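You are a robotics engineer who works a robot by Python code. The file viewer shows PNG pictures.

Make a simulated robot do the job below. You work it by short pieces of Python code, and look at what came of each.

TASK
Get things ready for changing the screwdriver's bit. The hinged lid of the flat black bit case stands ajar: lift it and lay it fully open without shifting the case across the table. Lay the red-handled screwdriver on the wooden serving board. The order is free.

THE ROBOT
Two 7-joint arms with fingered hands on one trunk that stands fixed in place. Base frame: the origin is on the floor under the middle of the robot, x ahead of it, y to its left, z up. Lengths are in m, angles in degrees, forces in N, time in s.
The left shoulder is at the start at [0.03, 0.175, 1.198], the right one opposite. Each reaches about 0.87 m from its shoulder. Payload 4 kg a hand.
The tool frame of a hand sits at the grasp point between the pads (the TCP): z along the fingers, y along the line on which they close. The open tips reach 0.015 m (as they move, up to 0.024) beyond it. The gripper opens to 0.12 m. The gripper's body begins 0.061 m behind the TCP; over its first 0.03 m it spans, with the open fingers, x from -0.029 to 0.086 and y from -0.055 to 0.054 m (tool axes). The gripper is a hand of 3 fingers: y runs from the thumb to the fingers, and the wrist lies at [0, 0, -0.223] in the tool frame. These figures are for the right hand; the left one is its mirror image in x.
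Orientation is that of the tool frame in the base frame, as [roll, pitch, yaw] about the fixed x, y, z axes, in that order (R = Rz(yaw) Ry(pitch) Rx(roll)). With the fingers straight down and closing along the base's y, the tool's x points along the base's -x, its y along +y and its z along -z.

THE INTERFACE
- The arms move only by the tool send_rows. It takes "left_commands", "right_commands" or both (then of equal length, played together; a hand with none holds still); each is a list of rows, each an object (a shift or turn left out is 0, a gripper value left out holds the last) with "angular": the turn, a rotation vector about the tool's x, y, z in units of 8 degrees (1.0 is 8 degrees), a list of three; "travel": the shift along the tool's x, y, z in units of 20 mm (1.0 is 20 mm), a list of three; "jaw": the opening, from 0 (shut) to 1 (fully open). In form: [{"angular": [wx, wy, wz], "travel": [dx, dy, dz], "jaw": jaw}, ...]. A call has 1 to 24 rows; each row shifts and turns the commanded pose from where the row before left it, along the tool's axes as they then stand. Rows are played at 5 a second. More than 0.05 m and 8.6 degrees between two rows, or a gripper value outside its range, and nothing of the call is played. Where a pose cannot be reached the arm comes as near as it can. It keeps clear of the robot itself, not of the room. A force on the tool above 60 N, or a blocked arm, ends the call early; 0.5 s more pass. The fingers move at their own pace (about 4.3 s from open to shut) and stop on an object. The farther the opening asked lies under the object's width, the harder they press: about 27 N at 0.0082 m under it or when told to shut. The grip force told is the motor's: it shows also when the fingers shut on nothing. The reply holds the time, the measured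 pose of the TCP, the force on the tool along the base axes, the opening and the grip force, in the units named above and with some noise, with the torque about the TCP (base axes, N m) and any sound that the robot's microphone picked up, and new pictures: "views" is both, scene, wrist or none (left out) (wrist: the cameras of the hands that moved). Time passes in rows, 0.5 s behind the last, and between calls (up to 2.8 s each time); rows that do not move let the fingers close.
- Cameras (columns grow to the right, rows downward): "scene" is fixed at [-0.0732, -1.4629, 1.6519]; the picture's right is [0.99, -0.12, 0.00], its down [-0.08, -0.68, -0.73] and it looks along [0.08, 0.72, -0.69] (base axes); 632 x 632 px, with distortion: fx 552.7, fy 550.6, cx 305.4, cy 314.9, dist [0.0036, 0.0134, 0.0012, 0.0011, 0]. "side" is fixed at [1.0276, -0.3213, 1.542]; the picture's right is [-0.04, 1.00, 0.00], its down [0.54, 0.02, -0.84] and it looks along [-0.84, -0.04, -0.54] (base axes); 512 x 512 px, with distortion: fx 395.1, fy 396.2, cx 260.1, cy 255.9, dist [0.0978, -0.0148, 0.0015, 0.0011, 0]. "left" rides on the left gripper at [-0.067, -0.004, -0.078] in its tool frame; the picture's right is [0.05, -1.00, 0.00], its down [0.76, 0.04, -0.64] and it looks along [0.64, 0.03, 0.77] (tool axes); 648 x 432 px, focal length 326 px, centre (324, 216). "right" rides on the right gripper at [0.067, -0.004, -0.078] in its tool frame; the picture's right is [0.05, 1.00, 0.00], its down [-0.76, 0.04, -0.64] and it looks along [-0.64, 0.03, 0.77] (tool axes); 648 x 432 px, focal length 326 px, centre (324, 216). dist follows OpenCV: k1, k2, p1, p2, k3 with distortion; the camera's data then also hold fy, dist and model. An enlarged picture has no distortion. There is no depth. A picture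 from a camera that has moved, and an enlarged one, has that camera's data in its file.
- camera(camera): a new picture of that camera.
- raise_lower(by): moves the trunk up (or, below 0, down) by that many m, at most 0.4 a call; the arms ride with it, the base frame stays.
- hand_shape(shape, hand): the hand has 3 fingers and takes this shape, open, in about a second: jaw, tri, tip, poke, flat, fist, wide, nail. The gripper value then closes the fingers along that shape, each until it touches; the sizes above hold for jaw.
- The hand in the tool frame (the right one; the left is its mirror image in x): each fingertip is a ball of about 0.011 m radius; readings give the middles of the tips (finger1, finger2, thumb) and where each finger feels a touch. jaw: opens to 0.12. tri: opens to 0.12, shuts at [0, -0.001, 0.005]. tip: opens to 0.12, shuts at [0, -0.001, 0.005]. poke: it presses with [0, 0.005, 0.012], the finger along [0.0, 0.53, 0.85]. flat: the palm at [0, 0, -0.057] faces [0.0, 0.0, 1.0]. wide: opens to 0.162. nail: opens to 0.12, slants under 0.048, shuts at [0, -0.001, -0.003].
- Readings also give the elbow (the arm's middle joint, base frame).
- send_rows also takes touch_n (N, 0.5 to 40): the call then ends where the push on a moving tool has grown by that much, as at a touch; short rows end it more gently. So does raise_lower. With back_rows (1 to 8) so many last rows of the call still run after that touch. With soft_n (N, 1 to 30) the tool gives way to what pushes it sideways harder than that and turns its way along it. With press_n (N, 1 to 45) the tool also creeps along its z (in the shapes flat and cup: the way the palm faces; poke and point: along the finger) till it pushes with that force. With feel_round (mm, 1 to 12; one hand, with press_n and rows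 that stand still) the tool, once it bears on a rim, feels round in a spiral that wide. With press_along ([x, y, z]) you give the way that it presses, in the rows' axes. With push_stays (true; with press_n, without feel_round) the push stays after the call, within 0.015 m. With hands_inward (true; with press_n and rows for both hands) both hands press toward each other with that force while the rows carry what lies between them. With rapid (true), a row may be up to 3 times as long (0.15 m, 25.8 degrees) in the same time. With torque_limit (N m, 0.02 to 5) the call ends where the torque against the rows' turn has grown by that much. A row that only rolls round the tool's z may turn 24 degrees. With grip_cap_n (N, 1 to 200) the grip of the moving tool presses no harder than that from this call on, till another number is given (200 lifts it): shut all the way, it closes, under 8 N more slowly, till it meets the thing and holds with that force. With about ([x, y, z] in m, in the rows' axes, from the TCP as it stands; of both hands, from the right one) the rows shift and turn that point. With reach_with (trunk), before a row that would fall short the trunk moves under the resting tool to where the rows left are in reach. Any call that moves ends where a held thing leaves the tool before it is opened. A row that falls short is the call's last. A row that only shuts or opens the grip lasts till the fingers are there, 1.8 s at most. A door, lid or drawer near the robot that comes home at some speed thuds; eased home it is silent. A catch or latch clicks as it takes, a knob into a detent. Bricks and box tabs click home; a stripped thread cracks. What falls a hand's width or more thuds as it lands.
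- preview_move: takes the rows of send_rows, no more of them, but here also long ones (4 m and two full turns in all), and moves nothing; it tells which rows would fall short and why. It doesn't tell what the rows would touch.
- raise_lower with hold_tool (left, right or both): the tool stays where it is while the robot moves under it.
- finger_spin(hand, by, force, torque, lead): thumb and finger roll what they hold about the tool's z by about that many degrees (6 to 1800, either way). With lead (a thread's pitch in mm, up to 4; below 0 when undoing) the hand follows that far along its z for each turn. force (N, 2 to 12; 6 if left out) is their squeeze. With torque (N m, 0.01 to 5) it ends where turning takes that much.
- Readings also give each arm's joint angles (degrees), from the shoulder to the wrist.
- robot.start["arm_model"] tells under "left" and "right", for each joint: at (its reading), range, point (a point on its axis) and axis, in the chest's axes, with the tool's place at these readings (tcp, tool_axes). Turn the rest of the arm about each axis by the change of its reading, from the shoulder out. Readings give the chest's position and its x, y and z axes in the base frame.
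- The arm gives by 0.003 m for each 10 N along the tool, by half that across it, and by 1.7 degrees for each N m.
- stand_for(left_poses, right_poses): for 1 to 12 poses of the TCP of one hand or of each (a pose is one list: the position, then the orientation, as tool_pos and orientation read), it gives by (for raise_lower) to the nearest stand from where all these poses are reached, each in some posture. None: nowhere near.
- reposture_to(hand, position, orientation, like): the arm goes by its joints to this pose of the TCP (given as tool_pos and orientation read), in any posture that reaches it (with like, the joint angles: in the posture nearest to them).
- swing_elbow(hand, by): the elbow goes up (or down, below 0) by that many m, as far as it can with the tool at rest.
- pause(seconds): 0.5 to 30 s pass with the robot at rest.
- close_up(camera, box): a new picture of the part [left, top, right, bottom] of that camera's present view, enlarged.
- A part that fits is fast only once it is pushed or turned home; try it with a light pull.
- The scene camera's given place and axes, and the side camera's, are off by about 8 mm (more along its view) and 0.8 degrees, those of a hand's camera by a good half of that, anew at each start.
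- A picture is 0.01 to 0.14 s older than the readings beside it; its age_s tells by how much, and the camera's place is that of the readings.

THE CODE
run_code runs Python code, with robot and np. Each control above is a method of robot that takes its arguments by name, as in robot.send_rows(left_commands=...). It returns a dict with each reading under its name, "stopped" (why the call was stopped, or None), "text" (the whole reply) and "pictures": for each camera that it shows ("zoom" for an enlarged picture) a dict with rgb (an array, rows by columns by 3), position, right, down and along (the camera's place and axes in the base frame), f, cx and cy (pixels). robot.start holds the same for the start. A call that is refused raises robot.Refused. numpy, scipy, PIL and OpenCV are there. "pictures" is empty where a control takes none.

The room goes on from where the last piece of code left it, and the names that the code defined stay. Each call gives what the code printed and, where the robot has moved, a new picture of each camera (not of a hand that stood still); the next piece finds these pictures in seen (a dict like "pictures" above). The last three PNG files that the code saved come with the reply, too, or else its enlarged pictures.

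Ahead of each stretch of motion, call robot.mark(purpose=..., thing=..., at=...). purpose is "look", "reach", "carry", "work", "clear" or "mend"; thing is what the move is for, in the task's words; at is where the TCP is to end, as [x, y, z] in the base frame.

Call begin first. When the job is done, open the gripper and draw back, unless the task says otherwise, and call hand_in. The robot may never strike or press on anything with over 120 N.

Request:
begin()

```text
The code runs in /workdir/runs/start0.
t: 0.0
left_tool_pos: [0.4486, -0.0057, 1.1312]
left_orientation: [-180.0, 0.0, -180.0]
left_wrist_force: [0.1, 0.6, -0.9]
left_moment: [0.01, 0.02, -0.01]
left_grip_width: 0.12
left_grasp_force: 0.0
left_shape: jaw
left_fingertips: [[-0.0149, 0.071, 0.0054], [0.0156, 0.0715, 0.0054], [-0.0011, -0.071, 0.0032]]
left_joint angles: [-47.3, 36.7, -26.6, 96.4, -3.2, 58.5, 116.1]
left_elbow: [0.1963, 0.1151, 1.4859]
right_tool_pos: [0.3339, -0.4319, 1.1459]
right_orientation: [180.0, 0.1, -180.0]
right_wrist_force: [0.5, -0.2, -0.5]
right_moment: [0.01, -0.02, 0.01]
right_grip_width: 0.1199
right_grasp_force: 0.0
right_shape: jaw
right_fingertips: [[0.0154, 0.0698, 0.0047], [-0.016, 0.0706, 0.0057], [-0.0004, -0.0721, 0.003]]
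right_joint angles: [25.5, 3.5, -5.8, 108.7, -19.7, 58.7, -112.2]
right_elbow: [0.0815, -0.315, 1.4976]
trunk travel left (down, up): [-0.26, 0.28]
chest position: [0.0005, -0.0004, 1.1978]
chest axes: [[1.0, 0.0, -0.0003], [0.0, 1.0, 0.0], [0.0003, 0.0, 1.0]]
at 0 s; pictures: scene, right, left, side
```

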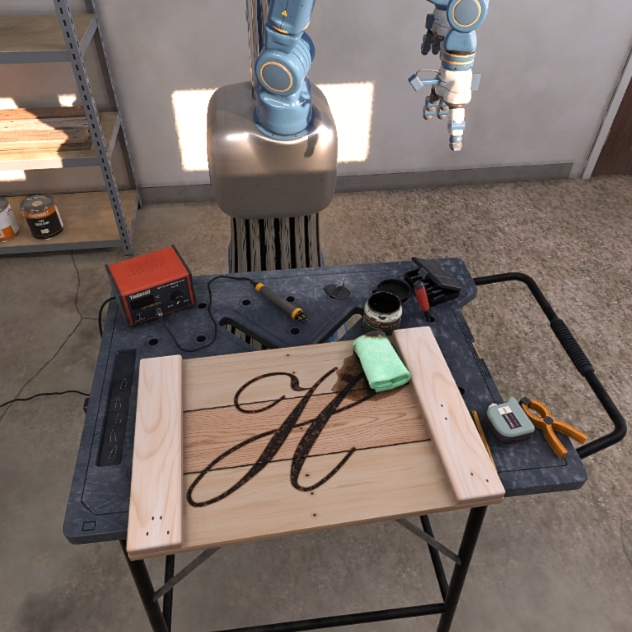

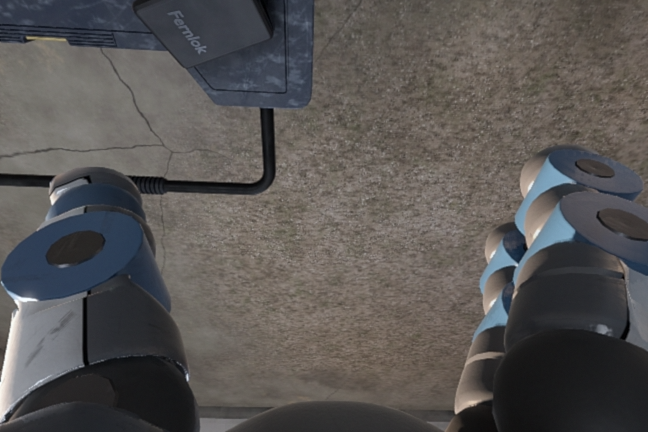

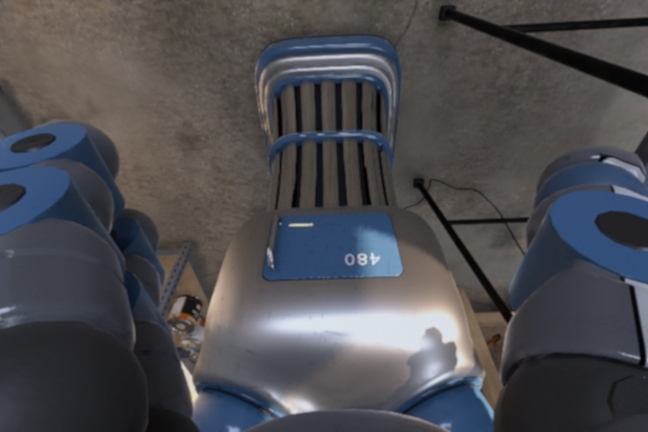

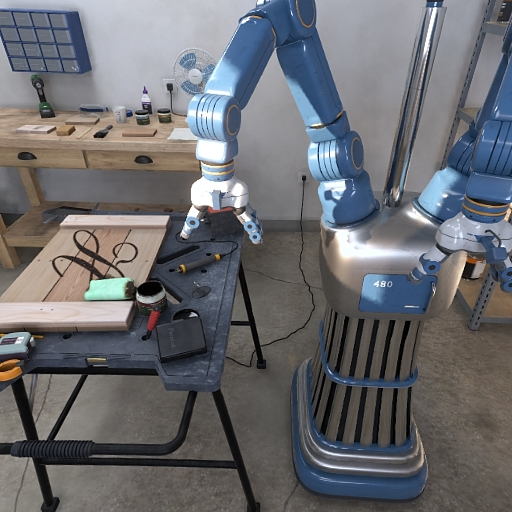

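```python
from PIL import Image
import cv2
print(robot.start.keys())
for k,v in robot.start['pictures'].items():
    print(k,{a:b for a,b in v.items() if a!='rgb'})
print(robot.start['arm_model'])
z1=robot.close_up(camera='scene',box=[375,240,480,345])['pictures']['zoom']
z2=robot.close_up(camera='side',box=[130,285,220,375])['pictures']['zoom']
z3=robot.close_up(camera='right',box=[110,0,320,140])['pictures']['zoom']
for z in (z1,z2,z3): print({a:b for a,b in z.items() if a!='rgb'}, z['rgb'].shape)
```

```text
dict_keys(['stopped', 'text', 't', 'left_tool_pos', 'left_orientation', 'left_wrist_force', 'left_moment', 'left_grip_width', 'left_grasp_force', 'left_shape', 'left_fingertips', 'left_joint angles', 'left_elbow', 'right_tool_pos', 'right_orientation', 'right_wrist_force', 'right_moment', 'right_grip_width', 'right_grasp_force', 'right_shape', 'right_fingertips', 'right_joint angles', 'right_elbow', 'trunk travel left (down, up)', 'chest position', 'chest axes', 'pictures', 'arm_model'])
scene {'position': array([-0.0732, -1.4629,  1.6519]), 'right': array([ 0.9933, -0.1153,  0.    ]), 'down': array([-0.0794, -0.6839, -0.7253]), 'along': array([ 0.0836,  0.7204, -0.6885]), 'f': 552.7, 'cx': 305.4, 'cy': 314.9, 'fy': 550.6, 'dist': array([0.0036, 0.0134, 0.0012, 0.0011, 0.    ]), 'model': 'radial', 'age_s': 0.039}
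right {'position': array([ 0.2669, -0.4354,  1.2232]), 'right': array([-5.410e-02,  9.985e-01,  1.000e-04]), 'down': array([0.7651, 0.0414, 0.6426]), 'along': array([ 0.6417,  0.0348, -0.7662]), 'f': 326.1, 'cx': 324.0, 'cy': 216.0, 'age_s': 0.031}
left {'position': array([ 0.5145, -0.0086,  1.2089]), 'right': array([-5.360e-02, -9.985e-01,  2.000e-04]), 'down': array([-0.7636,  0.0412,  0.6444]), 'along': array([-0.6434,  0.0344, -0.7647]), 'f': 326.1, 'cx': 324.0, 'cy': 216.0, 'age_s': 0.042}
side {'position': array([ 1.0276, -0.3213,  1.542 ]), 'right': array([-0.0436,  0.999 ,  0.    ]), 'down': array([ 0.5427,  0.0237, -0.8396]), 'along': array([-0.8388, -0.0366, -0.5432]), 'f': 395.1, 'cx': 260.1, 'cy': 255.9, 'fy': 396.2, 'dist': array([ 0.0978, -0.0148,  0.0015,  0.0011,  0.    ]), 'model': 'radial', 'age_s': 0.039}
{'left': {'at': [-47.26, 36.66, -26.6, 96.39, -3.19, 58.47, 116.09], 'range': [[-129.0, 129.0], [-84.0, 118.0], [-147.0, 147.0], [2.0, 147.0], [-164.0, 164.0], [-115.0, 115.0], [-172.0, 172.0]], 'point': [[0.0297, 0.1202, -0.1501], [0.0296, 0.1751, 0.0002], [0.0701, 0.1614, 0.0905], [0.1938, 0.1154, 0.2858], [0.2868, 0.0721, 0.265], [0.4467, -0.0062, 0.1559], [0.4468, -0.0062, 0.0859]], 'axis': [[-0.0003, 0.3429, 0.9394], [0.7345, 0.6375, -0.2325], [-0.4049, 0.1368, -0.9041], [0.4129, 0.9095, -0.0473], [-0.7657, 0.3748, 0.5227], [0.4397, 0.8981, 0.0001], [-0.0003, 0.0, 1.0]], 'slides': [False, False, False, False, False, False, False], 'tcp': [0.4468, -0.0062, -0.0667], 'tool_axes': [[-1.0, 0.0, -0.0003], [0.0, 1.0, 0.0], [0.0003, 0.0, -1.0]]}, 'right': {'at': [25.45, 3.48, -5.77, 108.73, -19.67, 58.66, -112.23], 'range': [[-129.0, 129.0], [-84.0, 118.0], [-147.0, 147.0], [2.0, 147.0], [-164.0, 164.0], [-115.0, 115.0], [-172.0, 172.0]], 'point': [[0.0297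, -0.1201, -0.1501], [0.0296, -0.175, 0.0002], [0.0351, -0.2116, 0.0929], [0.0785, -0.3138, 0.3009], [0.168, -0.3634, 0.2787], [0.3332, -0.4309, 0.1701], [0.3332, -0.4309, 0.1001]], 'axis': [[0.0003, 0.3429, -0.9394], [0.4297, 0.8482, 0.3097], [0.0545, -0.3667, 0.9287], [0.5182, 0.8055, 0.2876], [0.7908, -0.3231, -0.5198], [0.3783, 0.9257, 0.0], [0.0003, -0.0001, -1.0]], 'slides': [False, False, False, False, False, False, False], 'tcp': [0.3332, -0.4309, -0.0525], 'tool_axes': [[-1.0, -0.0001, -0.0003], [-0.0001, 1.0, -0.0001], [0.0003, -0.0001, -1.0]]}}
{'position': array([-0.0732, -1.4629,  1.6519]), 'right': array([ 0.9933, -0.1153,  0.    ]), 'down': array([-0.0794, -0.6839, -0.7253]), 'along': array([ 0.0836,  0.7204, -0.6885]), 'f': 3314.2, 'cx': -415.4, 'cy': 450.7, 'age_s': 0.039} (632, 632, 3)
{'position': array([ 1.0276, -0.3213,  1.542 ]), 'right': array([-0.0436,  0.999 ,  0.    ]), 'down': array([ 0.5427,  0.0237, -0.8396]), 'along': array([-0.8388, -0.0366, -0.5432]), 'f': 2270.8, 'cx': 740.4, 'cy': -164.2, 'age_s': 0.039} (512, 512, 3)
{'position': array([ 0.2669, -0.4354,  1.2232]), 'right': array([-5.410e-02,  9.985e-01,  1.000e-04]), 'down': array([0.7651, 0.0414, 0.6426]), 'along': array([ 0.6417,  0.0348, -0.7662]), 'f': 1006.3, 'cx': 660.3, 'cy': 666.5, 'age_s': 0.031} (432, 648, 3)
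at 0 s; pictures: 002_zoom.png, 003_zoom.png, 004_zoom.png
```

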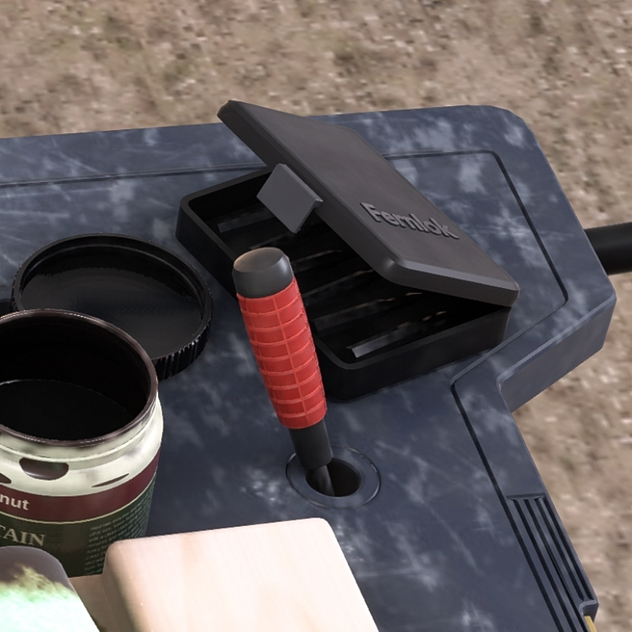

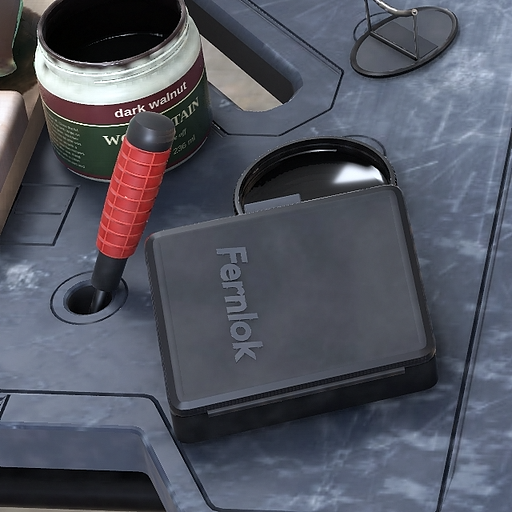

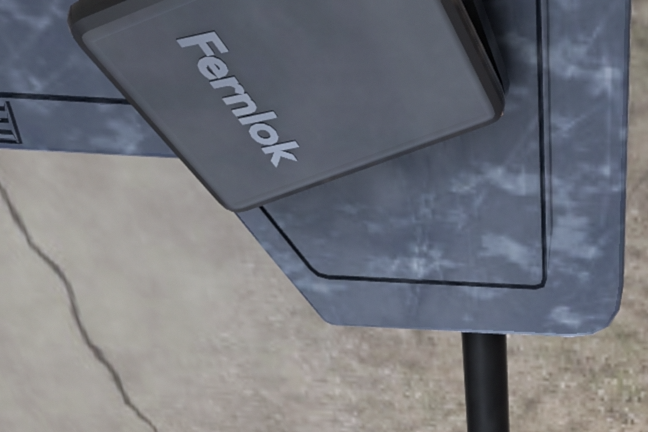

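```python
from scipy.spatial.transform import Rotation as Rot
np.set_printoptions(precision=4,suppress=True)
def ray(c,u,v):
    f=c['f'];fy=c.get('fy',f)
    if 'dist' in c and c['dist'] is not None:
        K=np.array([[f,0,c['cx']],[0,fy,c['cy']],[0,0,1.]])
        x,y=cv2.undistortPoints(np.array([[[u,v]]],float),K,np.array(c['dist'],float))[0,0]
    else:
        x=(u-c['cx'])/f;y=(v-c['cy'])/fy
    d=np.array(c['along'])+x*np.array(c['right'])+y*np.array(c['down'])
    return np.array(c['position']),d/np.linalg.norm(d)
def tri(*obs):
    A=np.zeros((3,3));b=np.zeros(3);rs=[]
    for c,u,v in obs:
        o,d=ray(c,u,v);M=np.eye(3)-np.outer(d,d);A+=M;b+=M@o;rs.append((o,M))
    p=np.linalg.solve(A,b)
    return p,[round(float(np.linalg.norm(M@(p-o))),4) for o,M in rs]
def onz(c,u,v,z):
    o,d=ray(c,u,v);return o+d*(z-o[2])/d[2]
def proj(c,p):
    q=np.array(p)-c['position'];x=q@c['right'];y=q@c['down'];z=q@c['along']
    x=x/z;y=y/z
    if 'dist' in c:
        k1,k2,p1,p2,k3=c['dist'];r2=x*x+y*y;s=1+k1*r2+k2*r2*r2
        x,y=x*s+2*p1*x*y+p2*(r2+2*x*x),y*s+p1*(r2+2*y*y)+2*p2*x*y
    return np.array([c['cx']+c['f']*x,c['cy']+c.get('fy',c['f'])*y]).T
print('sd top',tri((z1,261,262),(z2,152,124)))
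print('red top',tri((z1,267,288),(z2,146,152)))
print('red bottom',tri((z1,302,418),(z2,116,249)))
print('black bottom',tri((z1,316,461),(z2,104,286)))
print('hole',tri((z1,333,477),(z2,88,298)))
print('lid free corner A (-y)',tri((z1,391,268),(z2,148,237)))
print('lid free corner B (+y)',tri((z1,228,101),(z2,398,187)))
print('lid hinge corner (-y)',tri((z1,518,287),(z2,174,410),(z3,233,208)))
print('lid hinge corner (+y)',tri((z2,434,352),(z3,503,115)))
print('base bottom hinge -y',tri((z1,505,338),(z2,178,442)))
print('groove corner',tri((z1,497,151),(z3,545,287)))
print('groove corner2',tri((z1,567,302),(z3,322,276),(z2,212,510)))
print('groove corner3',tri((z1,452,384),(z2,153,396)))
print('tab top -y',tri((z1,320,202),(z2,245,205)))
print('tab top +y',tri((z1,281,164),(z2,300,195)))
```

```text
sd top (array([ 0.2684, -0.6097,  0.8965]), [0.0049, 0.0049])
red top (array([ 0.2725, -0.612 ,  0.885 ]), [0.0061, 0.0061])
red bottom (array([ 0.2865, -0.6294,  0.8383]), [0.0047, 0.0047])
black bottom (array([ 0.2928, -0.6354,  0.8218]), [0.0049, 0.0049])
hole (array([ 0.2979, -0.6416,  0.8191]), [0.005, 0.005])
lid free corner A (-y) (array([ 0.3215, -0.5994,  0.8798]), [0.0052, 0.0052])
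lid free corner B (+y) (array([ 0.2873, -0.4991,  0.8812]), [0.0049, 0.0049])
lid hinge corner (-y) (array([ 0.3819, -0.5787,  0.8448]), [0.0063, 0.0065, 0.0032])
lid hinge corner (+y) (array([ 0.3463, -0.4829,  0.8373]), [0.0022, 0.0022])
base bottom hinge -y (array([ 0.3818, -0.579 ,  0.8223]), [0.0052, 0.0052])
groove corner (array([ 0.4072, -0.4726,  0.8299]), [0.0002, 0.0002])
groove corner2 (array([ 0.4125, -0.5594,  0.8192]), [0.0053, 0.0024, 0.0051])
groove corner3 (array([ 0.3553, -0.5976,  0.8193]), [0.0043, 0.0043])
tab top -y (array([ 0.3044, -0.5625,  0.8828]), [0.004, 0.004])
tab top +y (array([ 0.2964, -0.5401,  0.8828]), [0.0046, 0.0046])
at 0 s; pictures: none, as the robot has not moved
```

```python
z4=robot.close_up(camera='scene',box=[300,230,540,470])['pictures']['zoom']
z5=robot.close_up(camera='side',box=[0,190,250,440])['pictures']['zoom']
z6=robot.close_up(camera='side',box=[160,140,280,260])['pictures']['zoom']
```

```text
at 0 s; pictures: 005_zoom.png, 006_zoom.png, 007_zoom.png
```

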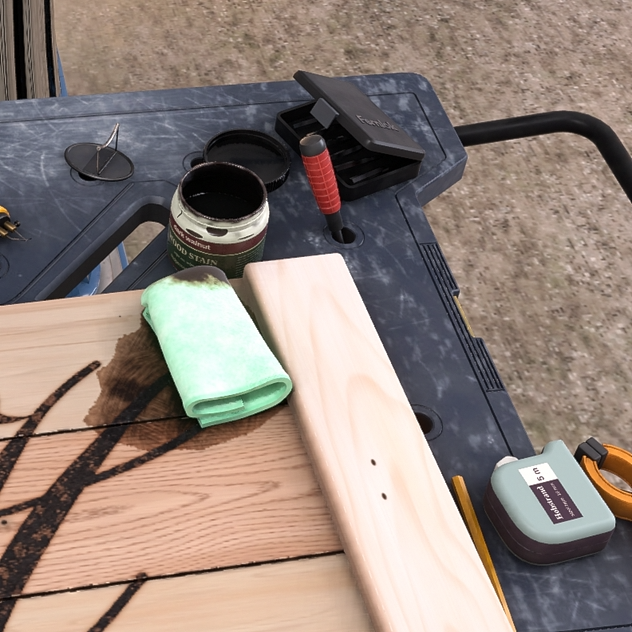

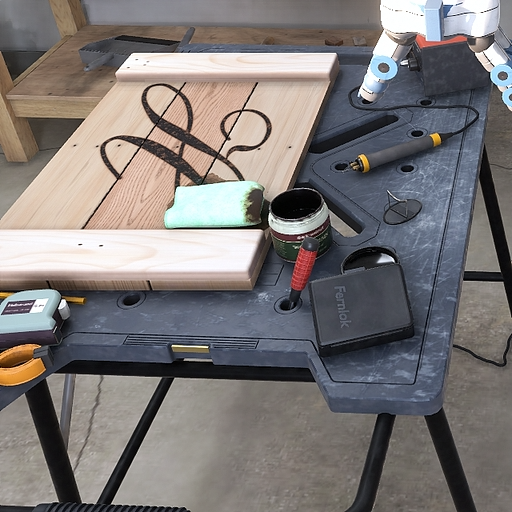

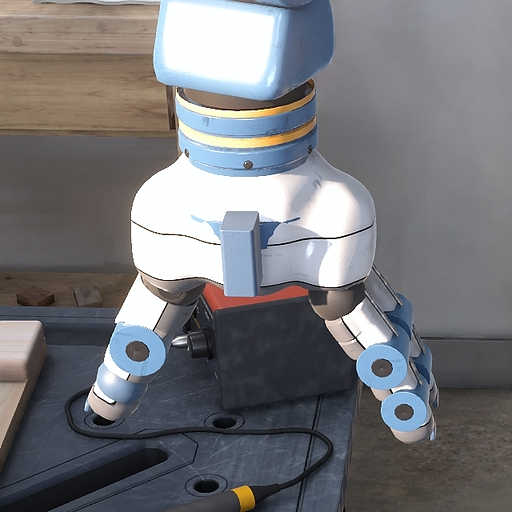

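```python
z7=robot.close_up(camera='scene',box=[385,35,505,155])['pictures']['zoom']
z8=robot.close_up(camera='side',box=[400,200,512,312])['pictures']['zoom']
z9=robot.close_up(camera='side',box=[70,270,240,440])['pictures']['zoom']
```

```text
at 0 s; pictures: 008_zoom.png, 009_zoom.png, 010_zoom.png
```

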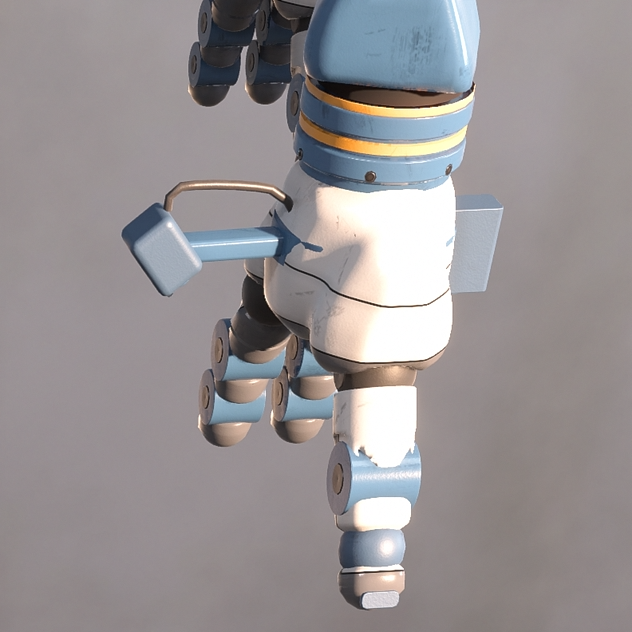

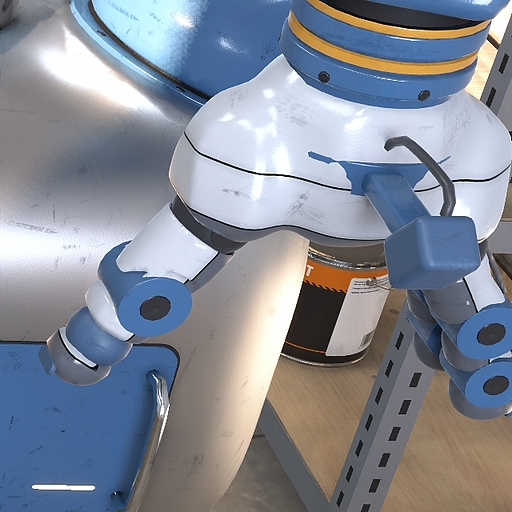

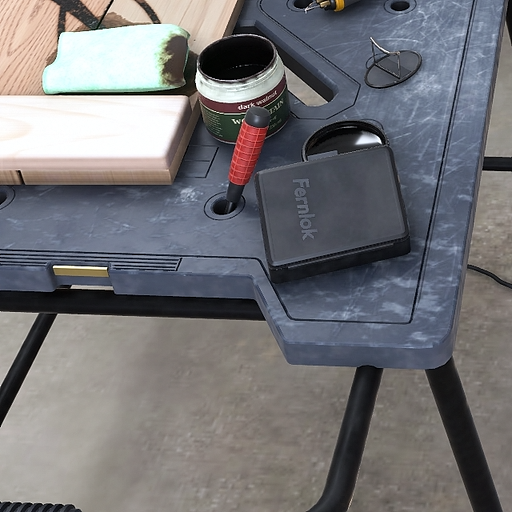

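```python
z10=robot.close_up(camera='right',box=[0,0,330,220])['pictures']['zoom']
z11=robot.close_up(camera='right',box=[0,0,165,110])['pictures']['zoom']
z12=robot.close_up(camera='scene',box=[410,290,520,400])['pictures']['zoom']
```

```text
at 0 s; pictures: 011_zoom.png, 012_zoom.png, 013_zoom.png
```

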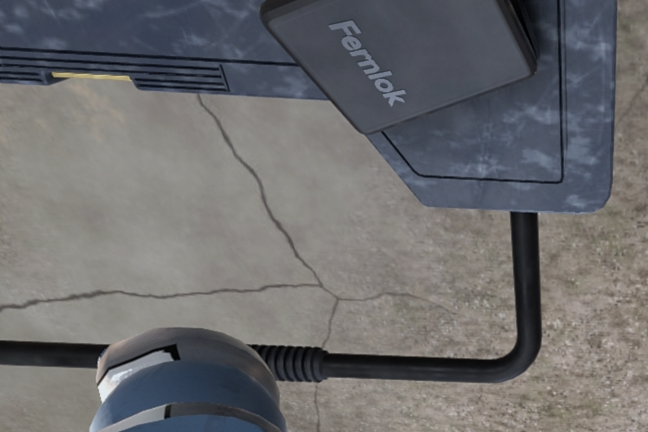

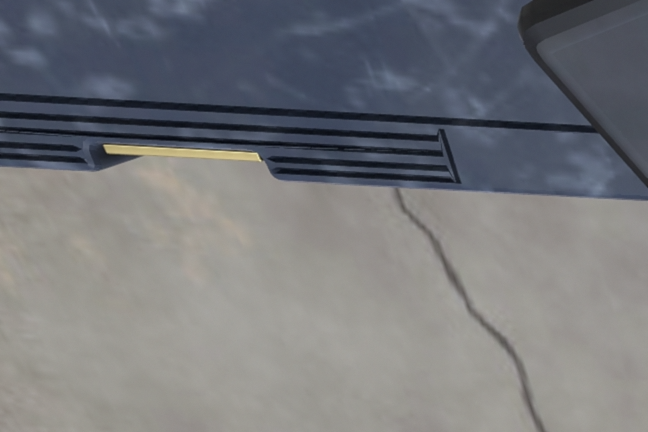

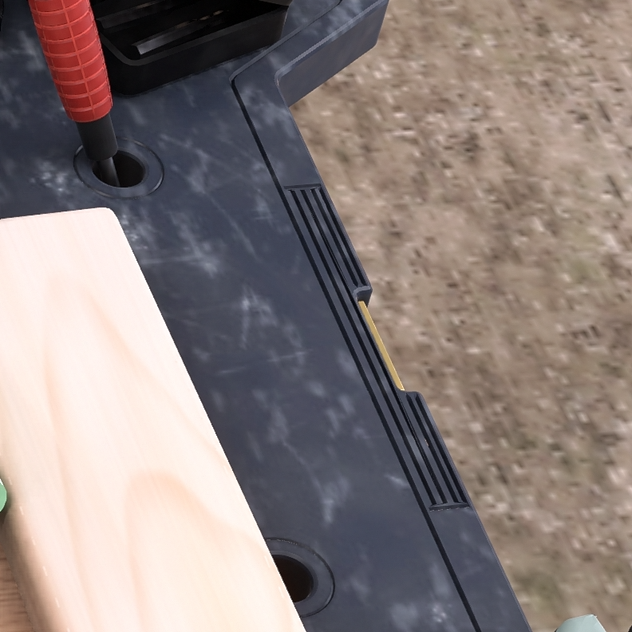

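```python
from scipy.optimize import least_squares
S=robot.start
def RM(o): return Rot.from_euler('xyz',o,degrees=True).as_matrix()
for z in (z1,z4,z7,z12,S['pictures']['scene']): z['cam']='scene'
for z in (z2,z5,z6,z8,z9,S['pictures']['side']): z['cam']='side'
for z in (z3,z10,z11,S['pictures']['right']): z['cam']='right'
CI={'scene':0,'side':1,'right':2}
corr=np.zeros((3,6))
def fix(c,cr=None):
    cr=corr if cr is None else cr
    e=cr[CI[c['cam']]]
    A=np.array([c['right'],c['down'],c['along']]).T
    B=A@Rot.from_rotvec(e[3:]).as_matrix()
    d={k:v for k,v in c.items()}
    d['position']=np.array(c['position'])+A@e[:3];d['right'],d['down'],d['along']=B.T
    return d
pr,Rr=np.array(S['right_tool_pos']),RM(S['right_orientation'])
pl,Rl=np.array(S['left_tool_pos']),RM(S['left_orientation'])
F1=np.array([.015,.0707,.0053]);F2=np.array([-.015,.0707,.0053]);TH=np.array([0,-.0717,.003])
known=[(pr+Rr@F1,z7,224,423),(pr+Rr@F2,z7,296,420),(pr+Rr@TH,z7,372,580),(pl+Rl@F1,z7,208,88),(pl+Rl@F2,z7,267,86),
       (pr+Rr@TH,z6,113,398),(pr+Rr@F2,z6,409,420),(pl+Rl@TH,z8,78,355)]
pts={'sdtop':[(z1,261,262),(z2,152,124)],
'hole':[(z1,333,477),(z2,89,298)],
'g1':[(z1,497,151),(z3,545,287),(z9,410,322)],
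'g2':[(z1,567,302),(z3,322,276),(z9,290,319)],
'g3':[(z1,452,384),(z2,155,397)],
'rib_in':[(z12,285,187),(z11,441,130),(z9,182,257)],
'rib_out':[(z12,320,185),(z11,459,183),(z9,177,270)],
'y1':[(z12,362,302),(z11,259,157),(z9,107,272)],
'y2':[(z12,402,389),(z11,104,149),(z9,54,270)],
'tab1':[(z1,320,202),(z2,245,205)],
'tab2':[(z1,281,164),(z2,300,195)],
'scr1':[(z4,373.5,462),(z5,81,244)],
'scr2':[(z4,384,496),(z5,56,244)],
}
del pts['scr2'],pts['scr1']
table=['hole','g1','g2','g3','rib_in','rib_out']
def BA():
    global corr,P,zt
    names=list(pts)
    x0=np.r_[np.zeros(18),0.82,np.concatenate([tri(*pts[n])[0] for n in names])]
    def res(x):
        cr=x[:18].reshape(3,6);r=[]
        for i in range(3):
            s=1 if i<2 else .55
            r+=list(cr[i,:3]/(np.array([.005,.005,.009])*s))+list(cr[i,3:]/(np.radians(.55)*s))
        for p,c,u,v in known:
            d=np.linalg.norm(p-c['position'])
            r+=list((proj(fix(c,cr),p)-[u,v])/c['f']*d/.0012)
        for i,n in enumerate(names):
            p=x[19+3*i:22+3*i]
            for c,u,v in pts[n]:
                d=np.linalg.norm(p-c['position'])
                r+=list((proj(fix(c,cr),p)-[u,v])/c['f']*d/.0008)
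            if n in table: r.append((p[2]-x[18])/.0005)
        return np.array(r)
    s=least_squares(res,x0,loss='soft_l1',x_scale=.01)
    corr=s.x[:18].reshape(3,6);zt=s.x[18]
    P={n:s.x[19+3*i:22+3*i] for i,n in enumerate(names)}
    print('corr',corr[:,:3],np.degrees(corr[:,3:]),'zt',zt,'rms',np.sqrt(np.mean(s.fun**2)))
    print(np.round(s.fun[18:],1))
    for n in P: print(n,P[n])
BA()
def T(*obs): return tri(*[(fix(c),u,v) for c,u,v in obs])
print('red top',T((z1,267,288),(z2,146,152)))
print('red bottom',T((z1,302,418),(z2,116,249)))
print('black bottom',T((z1,316,461),(z2,104,286)))
print('lid free corner A (-y)',T((z1,391,268),(z2,148,237)))
print('lid free corner B (+y)',T((z1,228,101),(z2,398,187)))
print('lid hinge corner (-y)',T((z1,518,287),(z2,174,410),(z3,233,208)))
print('lid hinge corner (+y)',T((z2,434,352),(z3,503,115)))
print('base bottom hinge -y',T((z1,505,338),(z2,178,442)))
```

```text
corr [[-0.0001  0.0056 -0.004 ]
 [-0.0036 -0.0001 -0.0011]
 [-0.0013 -0.0009  0.0016]] [[-0.3733  0.1221 -0.0185]
 [-0.0675  0.1109  0.1817]
 [-0.0128  0.0204  0.2277]] zt 0.8124602047636382 rms 0.5775990421289303
[ 0.2  0.5  0.1  0.2 -0.7  0.3  1.  -0.  -0.3 -0.2 -0.5 -0.7 -0.   0.8
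  0.4 -0.5  0.1  0.1  0.1 -0.1  0.2 -0.   0.  -0.2 -0.1 -1.2  0.6  0.4
  0.7 -0.3  0.2  0.3  0.6 -0.7 -1.8 -0.   1.1 -0.2 -0.6 -0.3 -1.  -0.7
  0.1 -0.3  0.2  0.1 -0.1 -0.5  0.2  1.1  0.5  0.1 -0.4 -0.2 -0.6  0.
  1.1  0.2  0.3  1.2  0.2  0.3  0.4 -1.5  0.5  0.9  0.3  0.1  0.2 -1.9
 -0.8 -0.8 -0.7  0.7 -0.2 -0.2 -0.2  0.2]
sdtop [ 0.2671 -0.6168  0.8901]
hole [ 0.2966 -0.649   0.8124]
g1 [ 0.4133 -0.4742  0.8126]
g2 [ 0.4132 -0.5648  0.8121]
g3 [ 0.3545 -0.6045  0.8123]
rib_in [ 0.3561 -0.6663  0.8127]
rib_out [ 0.3697 -0.6662  0.8126]
y1 [ 0.3673 -0.724   0.8079]
y2 [ 0.3672 -0.767   0.8086]
tab1 [ 0.3034 -0.5695  0.8761]
tab2 [ 0.2954 -0.5469  0.8759]
red top (array([ 0.2712, -0.6191,  0.8785]), [0.0013, 0.0013])
red bottom (array([ 0.2853, -0.6369,  0.8317]), [0.0001, 0.0001])
black bottom (array([ 0.2915, -0.643 ,  0.815 ]), [0.0002, 0.0002])
lid free corner A (-y) (array([ 0.3204, -0.6068,  0.8732]), [0.0004, 0.0004])
lid free corner B (+y) (array([ 0.2864, -0.5056,  0.8741]), [0.0001, 0.0001])
lid hinge corner (-y) (array([ 0.3823, -0.5841,  0.8371]), [0.0013, 0.0016, 0.0008])
lid hinge corner (+y) (array([ 0.3466, -0.4844,  0.8361]), [0.001, 0.001])
base bottom hinge -y (array([ 0.3808, -0.5866,  0.8152]), [0.0005, 0.0005])
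at 0 s; pictures: none, as the robot has not moved
```

```python
def zoom(cam,box):
    z=robot.close_up(camera=cam,box=box)['pictures']['zoom'];z['cam']=cam;return z
z13=zoom('scene',[400,250,466,316])
z14=zoom('side',[150,308,212,370])
z15=zoom('side',[132,302,174,344])
```

```text
at 0 s; pictures: 014_zoom.png, 015_zoom.png, 016_zoom.png
```

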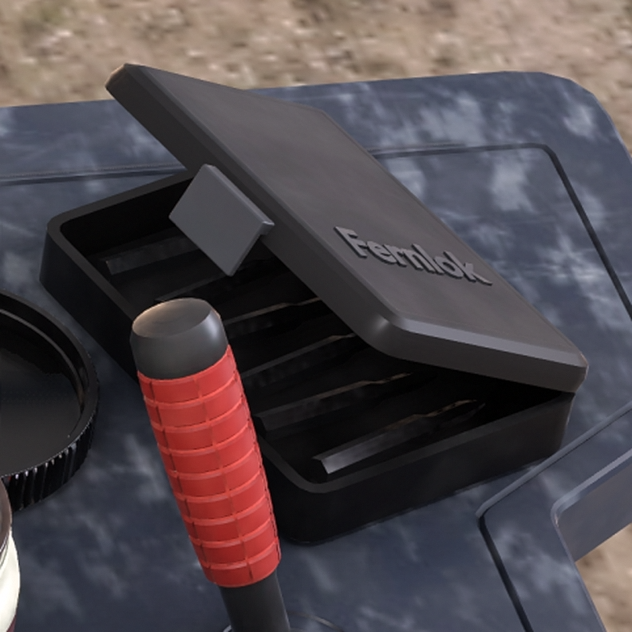

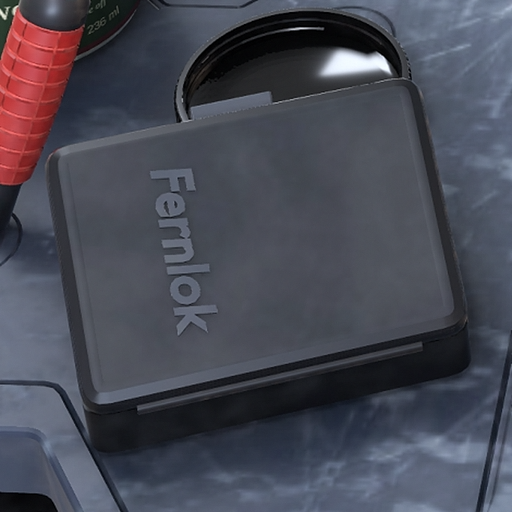

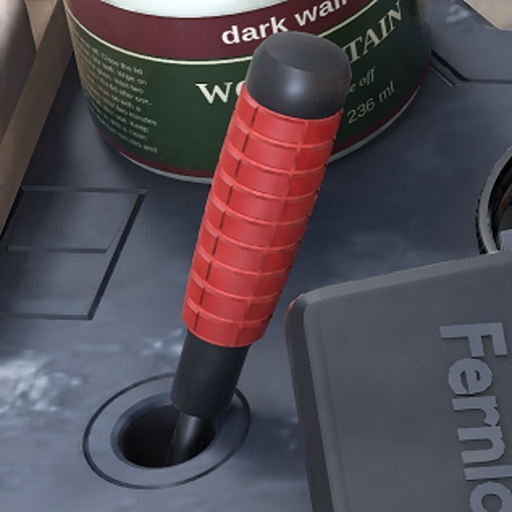

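```python
def Z(c,u,v,z): return onz(fix(c),u,v,z)
def unit(v): v=np.array(v,float);return v/np.linalg.norm(v)
# case model: H hinge mid, yaw of outward (o) dir, W width, L depth, hb base height, tl lid thickness, ang
def casepts(x):
    hx,hy,yaw,W,L,hb,tl,ang=x
    o=np.array([np.cos(yaw),np.sin(yaw),0]);h=np.array([-o[1],o[0],0]);up=np.array([0,0,1.])
    H=np.array([hx,hy,zt+hb])
    r=-o*np.cos(ang)+up*np.sin(ang);n=o*np.sin(ang)+up*np.cos(ang)
    d={}
    for s,sn in((-1,'m'),(1,'p')):
        for f,fn in((0,'h'),(1,'f')):
            d['bt'+fn+sn]=H+s*W/2*h-f*L*o; d['bb'+fn+sn]=d['bt'+fn+sn]-hb*up
            d['lb'+fn+sn]=H+s*W/2*h+f*L*r; d['lt'+fn+sn]=d['lb'+fn+sn]+tl*n
    return d
edges=[(z13,'bbfm','bbhm',[(330,538),(540,461)]),(z13,'btfm','bthm',[(335,487),(550,404)]),
(z13,'bbfm','bbfp',[(50,296),(130,384)]),(z13,'btfm','btfp',[(60,245),(128,320)]),
(z13,'btfp','bthp',[(70,211),(180,171)]),(z13,'lbfm','lbfp',[(120,103),(185,168),(350,335)]),
(z13,'lbfm','lbhm',[(410,361),(560,390)]),(z13,'ltfp','lthp',[(150,68),(300,103)]),
(z13,'ltfm','lthm',[(410,326),(570,360)]),(z13,'ltfm','ltfp',[(150,88),(360,298)]),
(z14,'bbhm','bbhp',[(120,449),(450,376)]),(z14,'bthm','bthp',[(140,410),(420,348)]),
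(z14,'ltfm','ltfp',[(80,142),(390,80)]),(z14,'lbfm','lbhm',[(49,190),(77,380)]),(z14,'lbfp','lbhp',[(428,115),(464,300)]),
(z3,'lthm','lthp',[(260,204),(480,126)]),(z3,'ltfm','lthm',[(90,53),(215,193)])]
def eres(x,edges):
    d=casepts(x);r=[]
    for c,a,b,uv in edges:
        fc=fix(c);A=proj(fc,d[a]);B=proj(fc,d[b]);t=unit(B-A);nn=np.array([-t[1],t[0]])
        for q in uv: r.append((np.array(q)-A)@nn/c['f']*np.linalg.norm(d[a]-fc['position'])*1000)
    return np.array(r)
s=least_squares(eres,[.365,-.535,.33,.11,.08,.016,.008,.5],args=(edges,),x_scale=.01)
case=s.x;print(case,np.degrees(case[[2,7]]),np.round(s.fun,1))
print(casepts(case))
# screwdriver axis
def plane(c,a,b):
    o,d1=ray(fix(c),*a);_,d2=ray(fix(c),*b);return o,unit(np.cross(d1,d2))
o1,n1=plane(z1,(263,275),(314,455));o2,n2=plane(z15,(297,80),(201,400))
ax=unit(np.cross(n1,n2));ax*=np.sign(ax[2]);print('axis',ax,np.degrees(np.arccos(ax[2])))
def sdat(z): return np.linalg.solve(np.array([n1,n2,[0,0,1]]),[n1@o1,n2@o2,z])
for zz in(zt,.83,.86,.87,.88,.89):print(sdat(zz))
print('top',T((z13,172,318),(z15,302,52)))
for w in(108,85,58):print('dia',w/z15['f']*((sdat(.87)-z15['position'])@z15['along']))
print('dia scene',97/z13['f']*((sdat(.87)-z13['position'])@z13['along']))
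print('jar top',T((z4,222,192),(z9,238,58)),'r',45/z4['f']*1.18)
print('jar lid',Z(z1,110,290,zt+.012))
print('board handle corners',T((z4,341,254),(z9,190,97)), Z(z4,246,264,.85))
sc=S['pictures']['scene']
for uv in[(183,358),(352,342),(183,412),(415,387),(184,472),(430,440),(184,545),(456,503),(289,355),(353,350),(372,391),(410,380),(335,385)]:print(uv,Z(sc,*uv,.831))
```

```text
[ 0.3624 -0.5343  0.3439  0.1108  0.0781  0.0169  0.0073  0.5372] [19.7029 30.7798] [ 0.   0.1 -0.  -1.   0.5 -0.3  0.4 -0.5 -0.  -0.7  0.2  0.  -0.9  0.
 -1.   0.6 -0.6 -1.2 -1.8  0.7 -0.3 -0.8 -0.1  1.6  1.9 -0.1  0.2  1.5
  2.2 -0.2  0.7 -0.8 -1.5 -0.8 -0.8]
{'bthm': array([ 0.3811, -0.5864,  0.8293]), 'bbhm': array([ 0.3811, -0.5864,  0.8125]), 'lbhm': array([ 0.3811, -0.5864,  0.8293]), 'lthm': array([ 0.3846, -0.5852,  0.8356]), 'btfm': array([ 0.3075, -0.6128,  0.8293]), 'bbfm': array([ 0.3075, -0.6128,  0.8125]), 'lbfm': array([ 0.3179, -0.609 ,  0.8693]), 'ltfm': array([ 0.3214, -0.6078,  0.8755]), 'bthp': array([ 0.3437, -0.4821,  0.8293]), 'bbhp': array([ 0.3437, -0.4821,  0.8125]), 'lbhp': array([ 0.3437, -0.4821,  0.8293]), 'lthp': array([ 0.3472, -0.4809,  0.8356]), 'btfp': array([ 0.2701, -0.5085,  0.8293]), 'bbfp': array([ 0.2701, -0.5085,  0.8125]), 'lbfp': array([ 0.2805, -0.5047,  0.8693]), 'ltfp': array([ 0.284 , -0.5035,  0.8755])}
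axis [-0.2982  0.3182  0.8999] 25.851685707613875
[ 0.2922 -0.6438  0.8125]
[ 0.2864 -0.6376  0.83  ]
[ 0.2764 -0.627   0.86  ]
[ 0.2731 -0.6235  0.87  ]
[ 0.2698 -0.6199  0.88  ]
[ 0.2665 -0.6164  0.89  ]
top (array([ 0.2661, -0.6167,  0.891 ]), [0.0001, 0.0001])
dia 0.022384353172079107
dia 0.017617314996543742
dia 0.012021226703523964
dia scene 0.02154616397539572
jar top (array([ 0.1844, -0.6581,  0.8817]), [0.0007, 0.0007]) r 0.036585365853658534
jar lid [ 0.2354 -0.5524  0.8245]
board handle corners (array([ 0.2519, -0.7011,  0.871 ]), [0.0239, 0.0239]) [ 0.1959 -0.7082  0.85  ]
(183, 358) [-0.2282 -0.7181  0.831 ]
(352, 342) [ 0.1115 -0.7136  0.831 ]
(183, 412) [-0.2227 -0.8502  0.831 ]
(415, 387) [ 0.2085 -0.8422  0.831 ]
(184, 472) [-0.2159 -0.9726  0.831 ]
(430, 440) [ 0.204  -0.9591  0.831 ]
(184, 545) [-0.2109 -1.0951  0.831 ]
(456, 503) [ 0.2122 -1.0769  0.831 ]
(289, 355) [-0.0192 -0.7344  0.831 ]
(353, 350) [ 0.1096 -0.7357  0.831 ]
(372, 391) [ 0.1262 -0.8423  0.831 ]
(410, 380) [ 0.2035 -0.8245  0.831 ]
(335, 385) [ 0.0598 -0.8202  0.831 ]
at 0 s; pictures: none, as the robot has not moved
```

```python
z16=zoom('scene',[225,325,375,475])
z17=zoom('side',[45,215,175,345])
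```

```text
at 0 s; pictures: 017_zoom.png, 018_zoom.png
```

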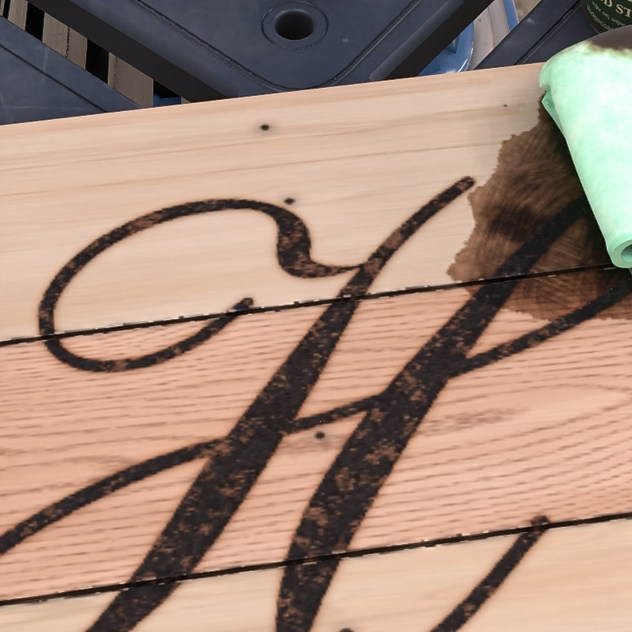

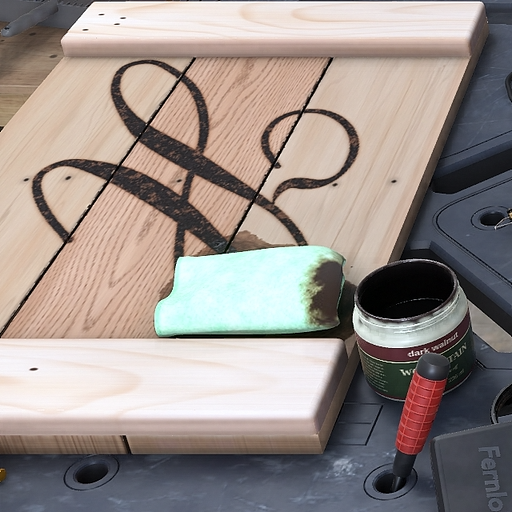

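```python
pts['b1']=[(z16,265,127),(z17,394,181)]
pts['b2']=[(z16,289.5,201),(z17,334,185)]
pts['b3']=[(z16,319.5,435.5),(z17,178,179)]
pts['b4']=[(z16,247,303),(z17,277,165)]
pts['b5']=[(z16,540,523),(z17,69,239)]
pts['h2']=[(z16,294,25),(z17,493,217)];table.append('h2')
pts['sdtop']=[(z13,172,318),(z15,302,52)]
BA()
s=least_squares(eres,case,args=(edges,),x_scale=.01);case=s.x;print(case,np.degrees(case[[2,7]]))
o1,n1=plane(z1,(263,275),(314,455));o2,n2=plane(z15,(297,80),(201,400))
ax=unit(np.cross(n1,n2));ax*=np.sign(ax[2]);print('axis',ax,sdat(.87))
AM=S['arm_model']['right']
def FK(q,chest=np.array([0.0005,-0.0004,1.1978]),AM=AM):
    R=np.eye(3);t=np.zeros(3);js=[]
    for i in range(7):
        p=np.array(AM['point'][i]);a=unit(AM['axis'][i])
        js.append(R@p+t+chest)
        Ri=Rot.from_rotvec(a*np.radians(q[i]-AM['at'][i])).as_matrix()
        t=t+R@(p-Ri@p);R=R@Ri
    return R@np.array(AM['tcp'])+t+chest,R@np.array(AM['tool_axes']).T,js
lo,hi=np.array(AM['range']).T
def IK(p,R,q0,dz=0,reg=1e-4):
    ch=np.array([0.0005,-0.0004,1.1978+dz])
    def r(q):
        a,b,_=FK(q,ch);return np.r_[a-p,.2*Rot.from_matrix(b.T@R).as_rotvec(),reg*np.radians(q-q0)*10]
    s=least_squares(r,np.clip(q0,lo+3.1,hi-3.1),bounds=(lo+3,hi-3),max_nfev=60)
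    return s.x,np.linalg.norm(s.fun[:6])
q0=np.array(S['right_joint angles']);print(FK(q0))
```

```text
corr [[-0.0015  0.0056 -0.0084]
 [-0.0013 -0.0024 -0.0006]
 [-0.0015 -0.0012  0.0018]] [[-0.4375  0.1336  0.0122]
 [-0.2482 -0.0445  0.1472]
 [ 0.0046  0.0274  0.2072]] zt 0.8111107930858324 rms 0.5470903842560204
[ 0.2  0.5  0.   0.2 -0.8  0.3  0.9 -0.1 -0.5 -0.2 -0.6 -1.  -0.1  0.6
  0.5 -0.2  0.3  0.4  0.3 -0.3  0.4  0.   0.2 -0.5 -0.2 -1.4  0.5  0.4
  0.6 -0.4  0.3  0.4  0.5 -0.8 -1.9 -0.   1.  -0.1 -0.6 -0.3 -1.  -0.7
  0.1 -0.3  0.2  0.  -0.1 -0.5  0.2  0.9  0.4  0.1 -0.4 -0.2 -0.5 -0.
  0.9  0.1  0.3  1.2  0.2  0.3  0.3 -1.7  0.5  0.9  0.4  0.1  0.2 -2.1
 -0.6 -0.7 -0.6  0.6 -0.1 -0.1 -0.1  0.1  0.1  0.1  0.1 -0.1  0.4  0.4
  0.4 -0.4 -0.1 -0.1 -0.1  0.1 -0.3 -0.3 -0.2  0.3 -0.2 -0.2 -0.2  0.2
 -0.3 -0.1 -0.1  0.5  0.2]
sdtop [ 0.2661 -0.6173  0.8898]
hole [ 0.2967 -0.6498  0.811 ]
g1 [ 0.4134 -0.4745  0.8113]
g2 [ 0.4134 -0.5653  0.8108]
g3 [ 0.3547 -0.6052  0.8109]
rib_in [ 0.3563 -0.6671  0.8113]
rib_out [ 0.3699 -0.667   0.8112]
y1 [ 0.3675 -0.725   0.8064]
y2 [ 0.3674 -0.7681  0.8071]
tab1 [ 0.3034 -0.57    0.8749]
tab2 [ 0.2954 -0.5473  0.8747]
b1 [-0.0229 -0.7352  0.8298]
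b2 [-0.0158 -0.7824  0.8298]
b3 [-0.0168 -0.9119  0.8312]
b4 [-0.0409 -0.8385  0.8307]
b5 [ 0.0678 -0.9638  0.8304]
h2 [-0.0008 -0.651   0.8112]
[ 0.3625 -0.5347  0.3443  0.111   0.0783  0.0169  0.0073  0.5377] [19.7259 30.8103]
axis [-0.2977  0.3188  0.8998] [ 0.2726 -0.6237  0.87  ]
(array([ 0.3333, -0.4318,  1.1452]), array([[-1.    ,  0.0015, -0.0009],
       [ 0.0015,  1.    , -0.0004],
       [ 0.0009, -0.0004, -1.    ]]), [array([ 0.0302, -0.1205,  1.0477]), array([ 0.0301, -0.1754,  1.198 ]), array([ 0.0356, -0.212 ,  1.2907]), array([ 0.0791, -0.3143,  1.4986]), array([ 0.1685, -0.364 ,  1.4764]), array([ 0.3336, -0.4318,  1.3678]), array([ 0.3335, -0.4318,  1.2978])])
at 0 s; pictures: none, as the robot has not moved
```

```python
up=np.array([0,0,1.])
def seg(a,b,r,n=5): return [(np.array(a)+(np.array(b)-np.array(a))*t,r) for t in np.linspace(0,1,n)]
def handsph(op):
    y=op/2+.011;k=.03+op*.25;L=[]
    for x in(.015,-.015):
        L+=seg([x,y,.007],[x,k+.004,-.028],.012)+seg([x,k+.004,-.028],[x,.036,-.062],.014)
    L+=seg([0,-y,.003],[0,-k-.002,-.028],.013)+seg([0,-k-.002,-.028],[0,-.036,-.062],.016)
    for zz in(-.087,-.1): L+=seg([0,-.028,zz],[0,.028,zz],.031)
    L+=seg([0,0,-.12],[0,0,-.22],.04)+seg([.03,0,-.085],[.072,0,-.085],.018)+seg([-.04,0,-.08],[-.04,0,-.11],.012)
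    return np.array([p for p,r in L]),np.array([r for p,r in L])
def boxd(p,c,A,hs):
    q=np.abs((p-c)@A)-hs;return np.linalg.norm(np.maximum(q,0),axis=-1)+np.minimum(q.max(-1),0)
def cyld(p,c,r,z0,z1_):
    q=np.stack([np.linalg.norm(p[:,:2]-c,axis=1)-r,np.abs(p[:,2]-(z0+z1_)/2)-(z1_-z0)/2],1)
    return np.linalg.norm(np.maximum(q,0),axis=-1)+np.minimum(q.max(-1),0)
def caseframe():
    hx,hy,yaw,W,L,hb,tl,ang=case
    o=np.array([np.cos(yaw),np.sin(yaw),0]);h=np.array([-o[1],o[0],0]);return np.array([hx,hy,zt+hb]),o,h
def obst(p,ang=None):
    hx,hy,yaw,W,L,hb,tl,a0=case;ang=a0 if ang is None else ang
    H,o,h=caseframe();r=-o*np.cos(ang)+up*np.sin(ang);n=o*np.sin(ang)+up*np.cos(ang)
    return {'lid':boxd(p,H+r*L/2+n*tl/2,np.array([r,h,n]).T,np.array([L/2,W/2,tl/2])),
     'tab':boxd(p,H+r*(L+.001)-n*.001,np.array([r,h,n]).T,np.array([.0015,.012,.007])),
     'base':boxd(p,H-o*L/2-up*hb/2,np.array([o,h,up]).T,np.array([L/2,W/2,hb/2])),
     'jar':cyld(p,np.array([.184,-.658]),.04,zt,.883),'jlid':cyld(p,np.array([.235,-.553]),.039,zt,.825),
     'handle':boxd(p,np.array([.235,-.9,.83]),np.eye(3),np.array([.045,.2,.02])),
     'cloth':boxd(p,np.array([.155,-.78,.845]),np.eye(3),np.array([.05,.07,.02])),
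     'table':p[:,2]-zt}
def clear(p,R,op,ang=None):
    c,r=handsph(op);d=obst(p+c@R.T,ang);return {k:float((v-r).min()) for k,v in d.items()}
u=unit(up-ax*ax[2]);w=np.cross(ax,u);print(u,w)
def graspR(phi,th,sg):
    phi,th=np.radians([phi,th])
    d=np.cos(th)*(np.cos(phi)*u+np.sin(phi)*w)+np.sin(th)*ax
    z=-d;x=sg*unit(ax-d*(ax@d));return np.array([x,np.cross(z,x),z]).T
G=sdat(.866)
for sg in(1,-1):
  for th in(15,30,45,60):
    for phi in(-90,-60,-30,0,30,60,90,120):
        R=graspR(phi,th,sg);p=G-.005*R[:,2]
        cl=clear(p,R,.045);k=min(cl,key=cl.get);cl2=clear(p,R,.045,np.pi);k2=min(cl2,key=cl2.get)
        if cl2[k2]<0: continue
        out=[]
        for dz in(0,-.2):
            best=min((IK(p,R,q,dz) for q in(q0,np.r_[q0[:6],70])),key=lambda a:a[1])
            out.append((np.round(best[0]).astype(int).tolist() if best[1]<.002 else round(best[1],3)))
        print(sg,th,phi,'el',round(np.degrees(np.arcsin(-R[2,2]))),k,round(cl[k],3),k2,round(cl2[k2],3),out)
```

```text
[ 0.6142 -0.6577  0.4362] [0.7309 0.6825 0.    ]
1 15 0 el 41 lid -0.006 base 0.013 [np.float64(0.043), np.float64(0.042)]
1 15 30 el 37 lid -0.016 base 0.009 [np.float64(0.018), np.float64(0.004)]
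1 15 60 el 26 lid -0.015 base 0.008 [[35, 78, -27, 46, -42, 85, -106], [26, 50, -27, 67, -49, 90, -111]]
1 15 90 el 13 lid -0.022 jlid 0.003 [[23, 78, -35, 74, -65, 68, -88], [16, 46, -30, 95, -76, 77, -95]]
1 30 0 el 56 lid -0.007 jar 0.014 [np.float64(0.006), [50, 54, -21, 31, -1, 112, -105]]
1 30 30 el 51 lid -0.013 base 0.01 [[45, 68, -17, 45, -25, 82, -106], [39, 45, -18, 55, -27, 94, -111]]
1 30 60 el 40 lid -0.014 base 0.012 [[32, 65, -26, 69, -45, 63, -100], [25, 39, -24, 80, -49, 76, -109]]
1 30 90 el 27 tab -0.014 jlid 0.008 [[23, 66, -31, 89, -77, 53, -81], [19, 34, -24, 104, -81, 67, -96]]
1 30 120 el 15 lid -0.015 jlid 0.005 [[30, 67, -23, 104, -120, 71, -63], [27, 31, -17, 124, -120, 73, -82]]
1 45 0 el 71 lid -0.005 jar 0.013 [[56, 57, -10, 58, -6, 68, -99], [50, 36, -13, 60, -6, 86, -100]]
1 45 30 el 65 lid -0.009 base 0.012 [[44, 55, -17, 70, -24, 56, -103], [38, 33, -17, 73, -26, 75, -109]]
1 45 60 el 52 tab -0.009 base 0.014 [[31, 55, -27, 85, -48, 42, -98], [28, 28, -21, 91, -50, 62, -109]]
1 45 90 el 40 tab 0.002 jlid 0.01 [[32, 54, -20, 100, 83, -46, 107], [25, 24, -19, 110, -84, 54, -99]]
1 45 120 el 29 lid -0.01 jar 0.01 [[33, 57, -23, 112, 46, -59, 120], [20, 22, -28, 126, 57, -52, 94]]
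1 60 -90 el 51 jar 0.009 jar 0.009 [[80, 45, 3, 91, 61, 38, -93], [63, 19, -17, 97, 53, 54, -74]]
1 60 0 el 86 lid -0.004 jar 0.009 [[55, 46, -11, 80, -4, 41, -101], [47, 25, -15, 80, -5, 62, -101]]
1 60 30 el 76 lid -0.004 base 0.015 [[44, 46, -18, 87, -24, 33, -104], [39, 23, -17, 88, -24, 55, -110]]
1 60 60 el 63 tab -0.001 base 0.014 [[28, 49, -34, 97, -44, 19, -102], [32, 19, -18, 100, -48, 46, -113]]
1 60 90 el 51 jlid 0.011 jlid 0.011 [[31, 48, -27, 107, 66, -27, 120], [31, 16, -17, 113, -80, 38, -108]]
1 60 120 el 42 jar 0.009 jar 0.009 [[41, 47, -18, 116, 32, -46, 119], [25, 14, -27, 125, 58, -32, 84]]
-1 15 0 el 41 lid -0.003 jar 0.008 [np.float64(0.043), np.float64(0.042)]
-1 15 30 el 37 lid -0.014 jar 0.018 [np.float64(0.018), np.float64(0.004)]
-1 15 60 el 26 lid -0.017 base 0.014 [[35, 78, -26, 47, -43, 85, 74], [26, 50, -27, 67, -49, 90, 69]]
-1 30 0 el 56 lid -0.0 jar 0.007 [np.float64(0.005), [50, 54, -21, 31, -1, 112, 75]]
-1 30 30 el 51 lid -0.007 jar 0.016 [[45, 68, -16, 45, -25, 82, 74], [39, 45, -18, 55, -27, 94, 69]]
-1 30 60 el 40 tab -0.007 jlid 0.02 [[32, 65, -26, 69, -45, 63, 80], [26, 39, -23, 80, -49, 76, 71]]
-1 30 90 el 27 lid -0.01 base 0.004 [[23, 66, -31, 89, -77, 54, 100], [19, 34, -24, 104, -81, 67, 84]]
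-1 45 0 el 71 lid 0.001 jar 0.005 [[56, 57, -10, 58, -7, 68, 81], [50, 36, -13, 60, -7, 86, 80]]
-1 45 30 el 65 lid -0.0 jar 0.014 [[44, 55, -17, 70, -25, 57, 77], [38, 33, -17, 73, -26, 75, 71]]
-1 45 60 el 52 tab 0.004 jlid 0.02 [[31, 55, -27, 85, -48, 43, 83], [28, 28, -20, 91, -50, 62, 71]]
-1 45 90 el 40 tab 0.009 jlid 0.018 [[32, 54, -20, 100, -97, 46, 107], [25, 24, -19, 110, -84, 54, 81]]
-1 45 120 el 29 lid -0.02 base 0.006 [[33, 57, -22, 112, 46, -59, -60], [21, 22, -27, 126, 57, -52, -86]]
-1 60 0 el 86 jar 0.002 jar 0.002 [[55, 46, -10, 80, -5, 41, 79], [47, 25, -15, 80, -5, 62, 79]]
-1 60 30 el 76 tab 0.005 jar 0.013 [[44, 46, -18, 87, -25, 33, 76], [39, 23, -16, 88, -25, 55, 70]]
-1 60 60 el 63 tab 0.012 jlid 0.02 [[29, 49, -34, 97, -46, 20, 79], [32, 19, -18, 100, -48, 46, 67]]
-1 60 90 el 51 jlid 0.018 jlid 0.018 [[32, 48, -27, 107, 66, -27, -61], [31, 16, -17, 113, -80, 38, 72]]
-1 60 120 el 42 lid -0.008 jar 0.02 [[42, 47, -17, 116, 32, -46, -61], [25, 14, -27, 125, 58, -32, -96]]
at 0 s; pictures: none, as the robot has not moved
```

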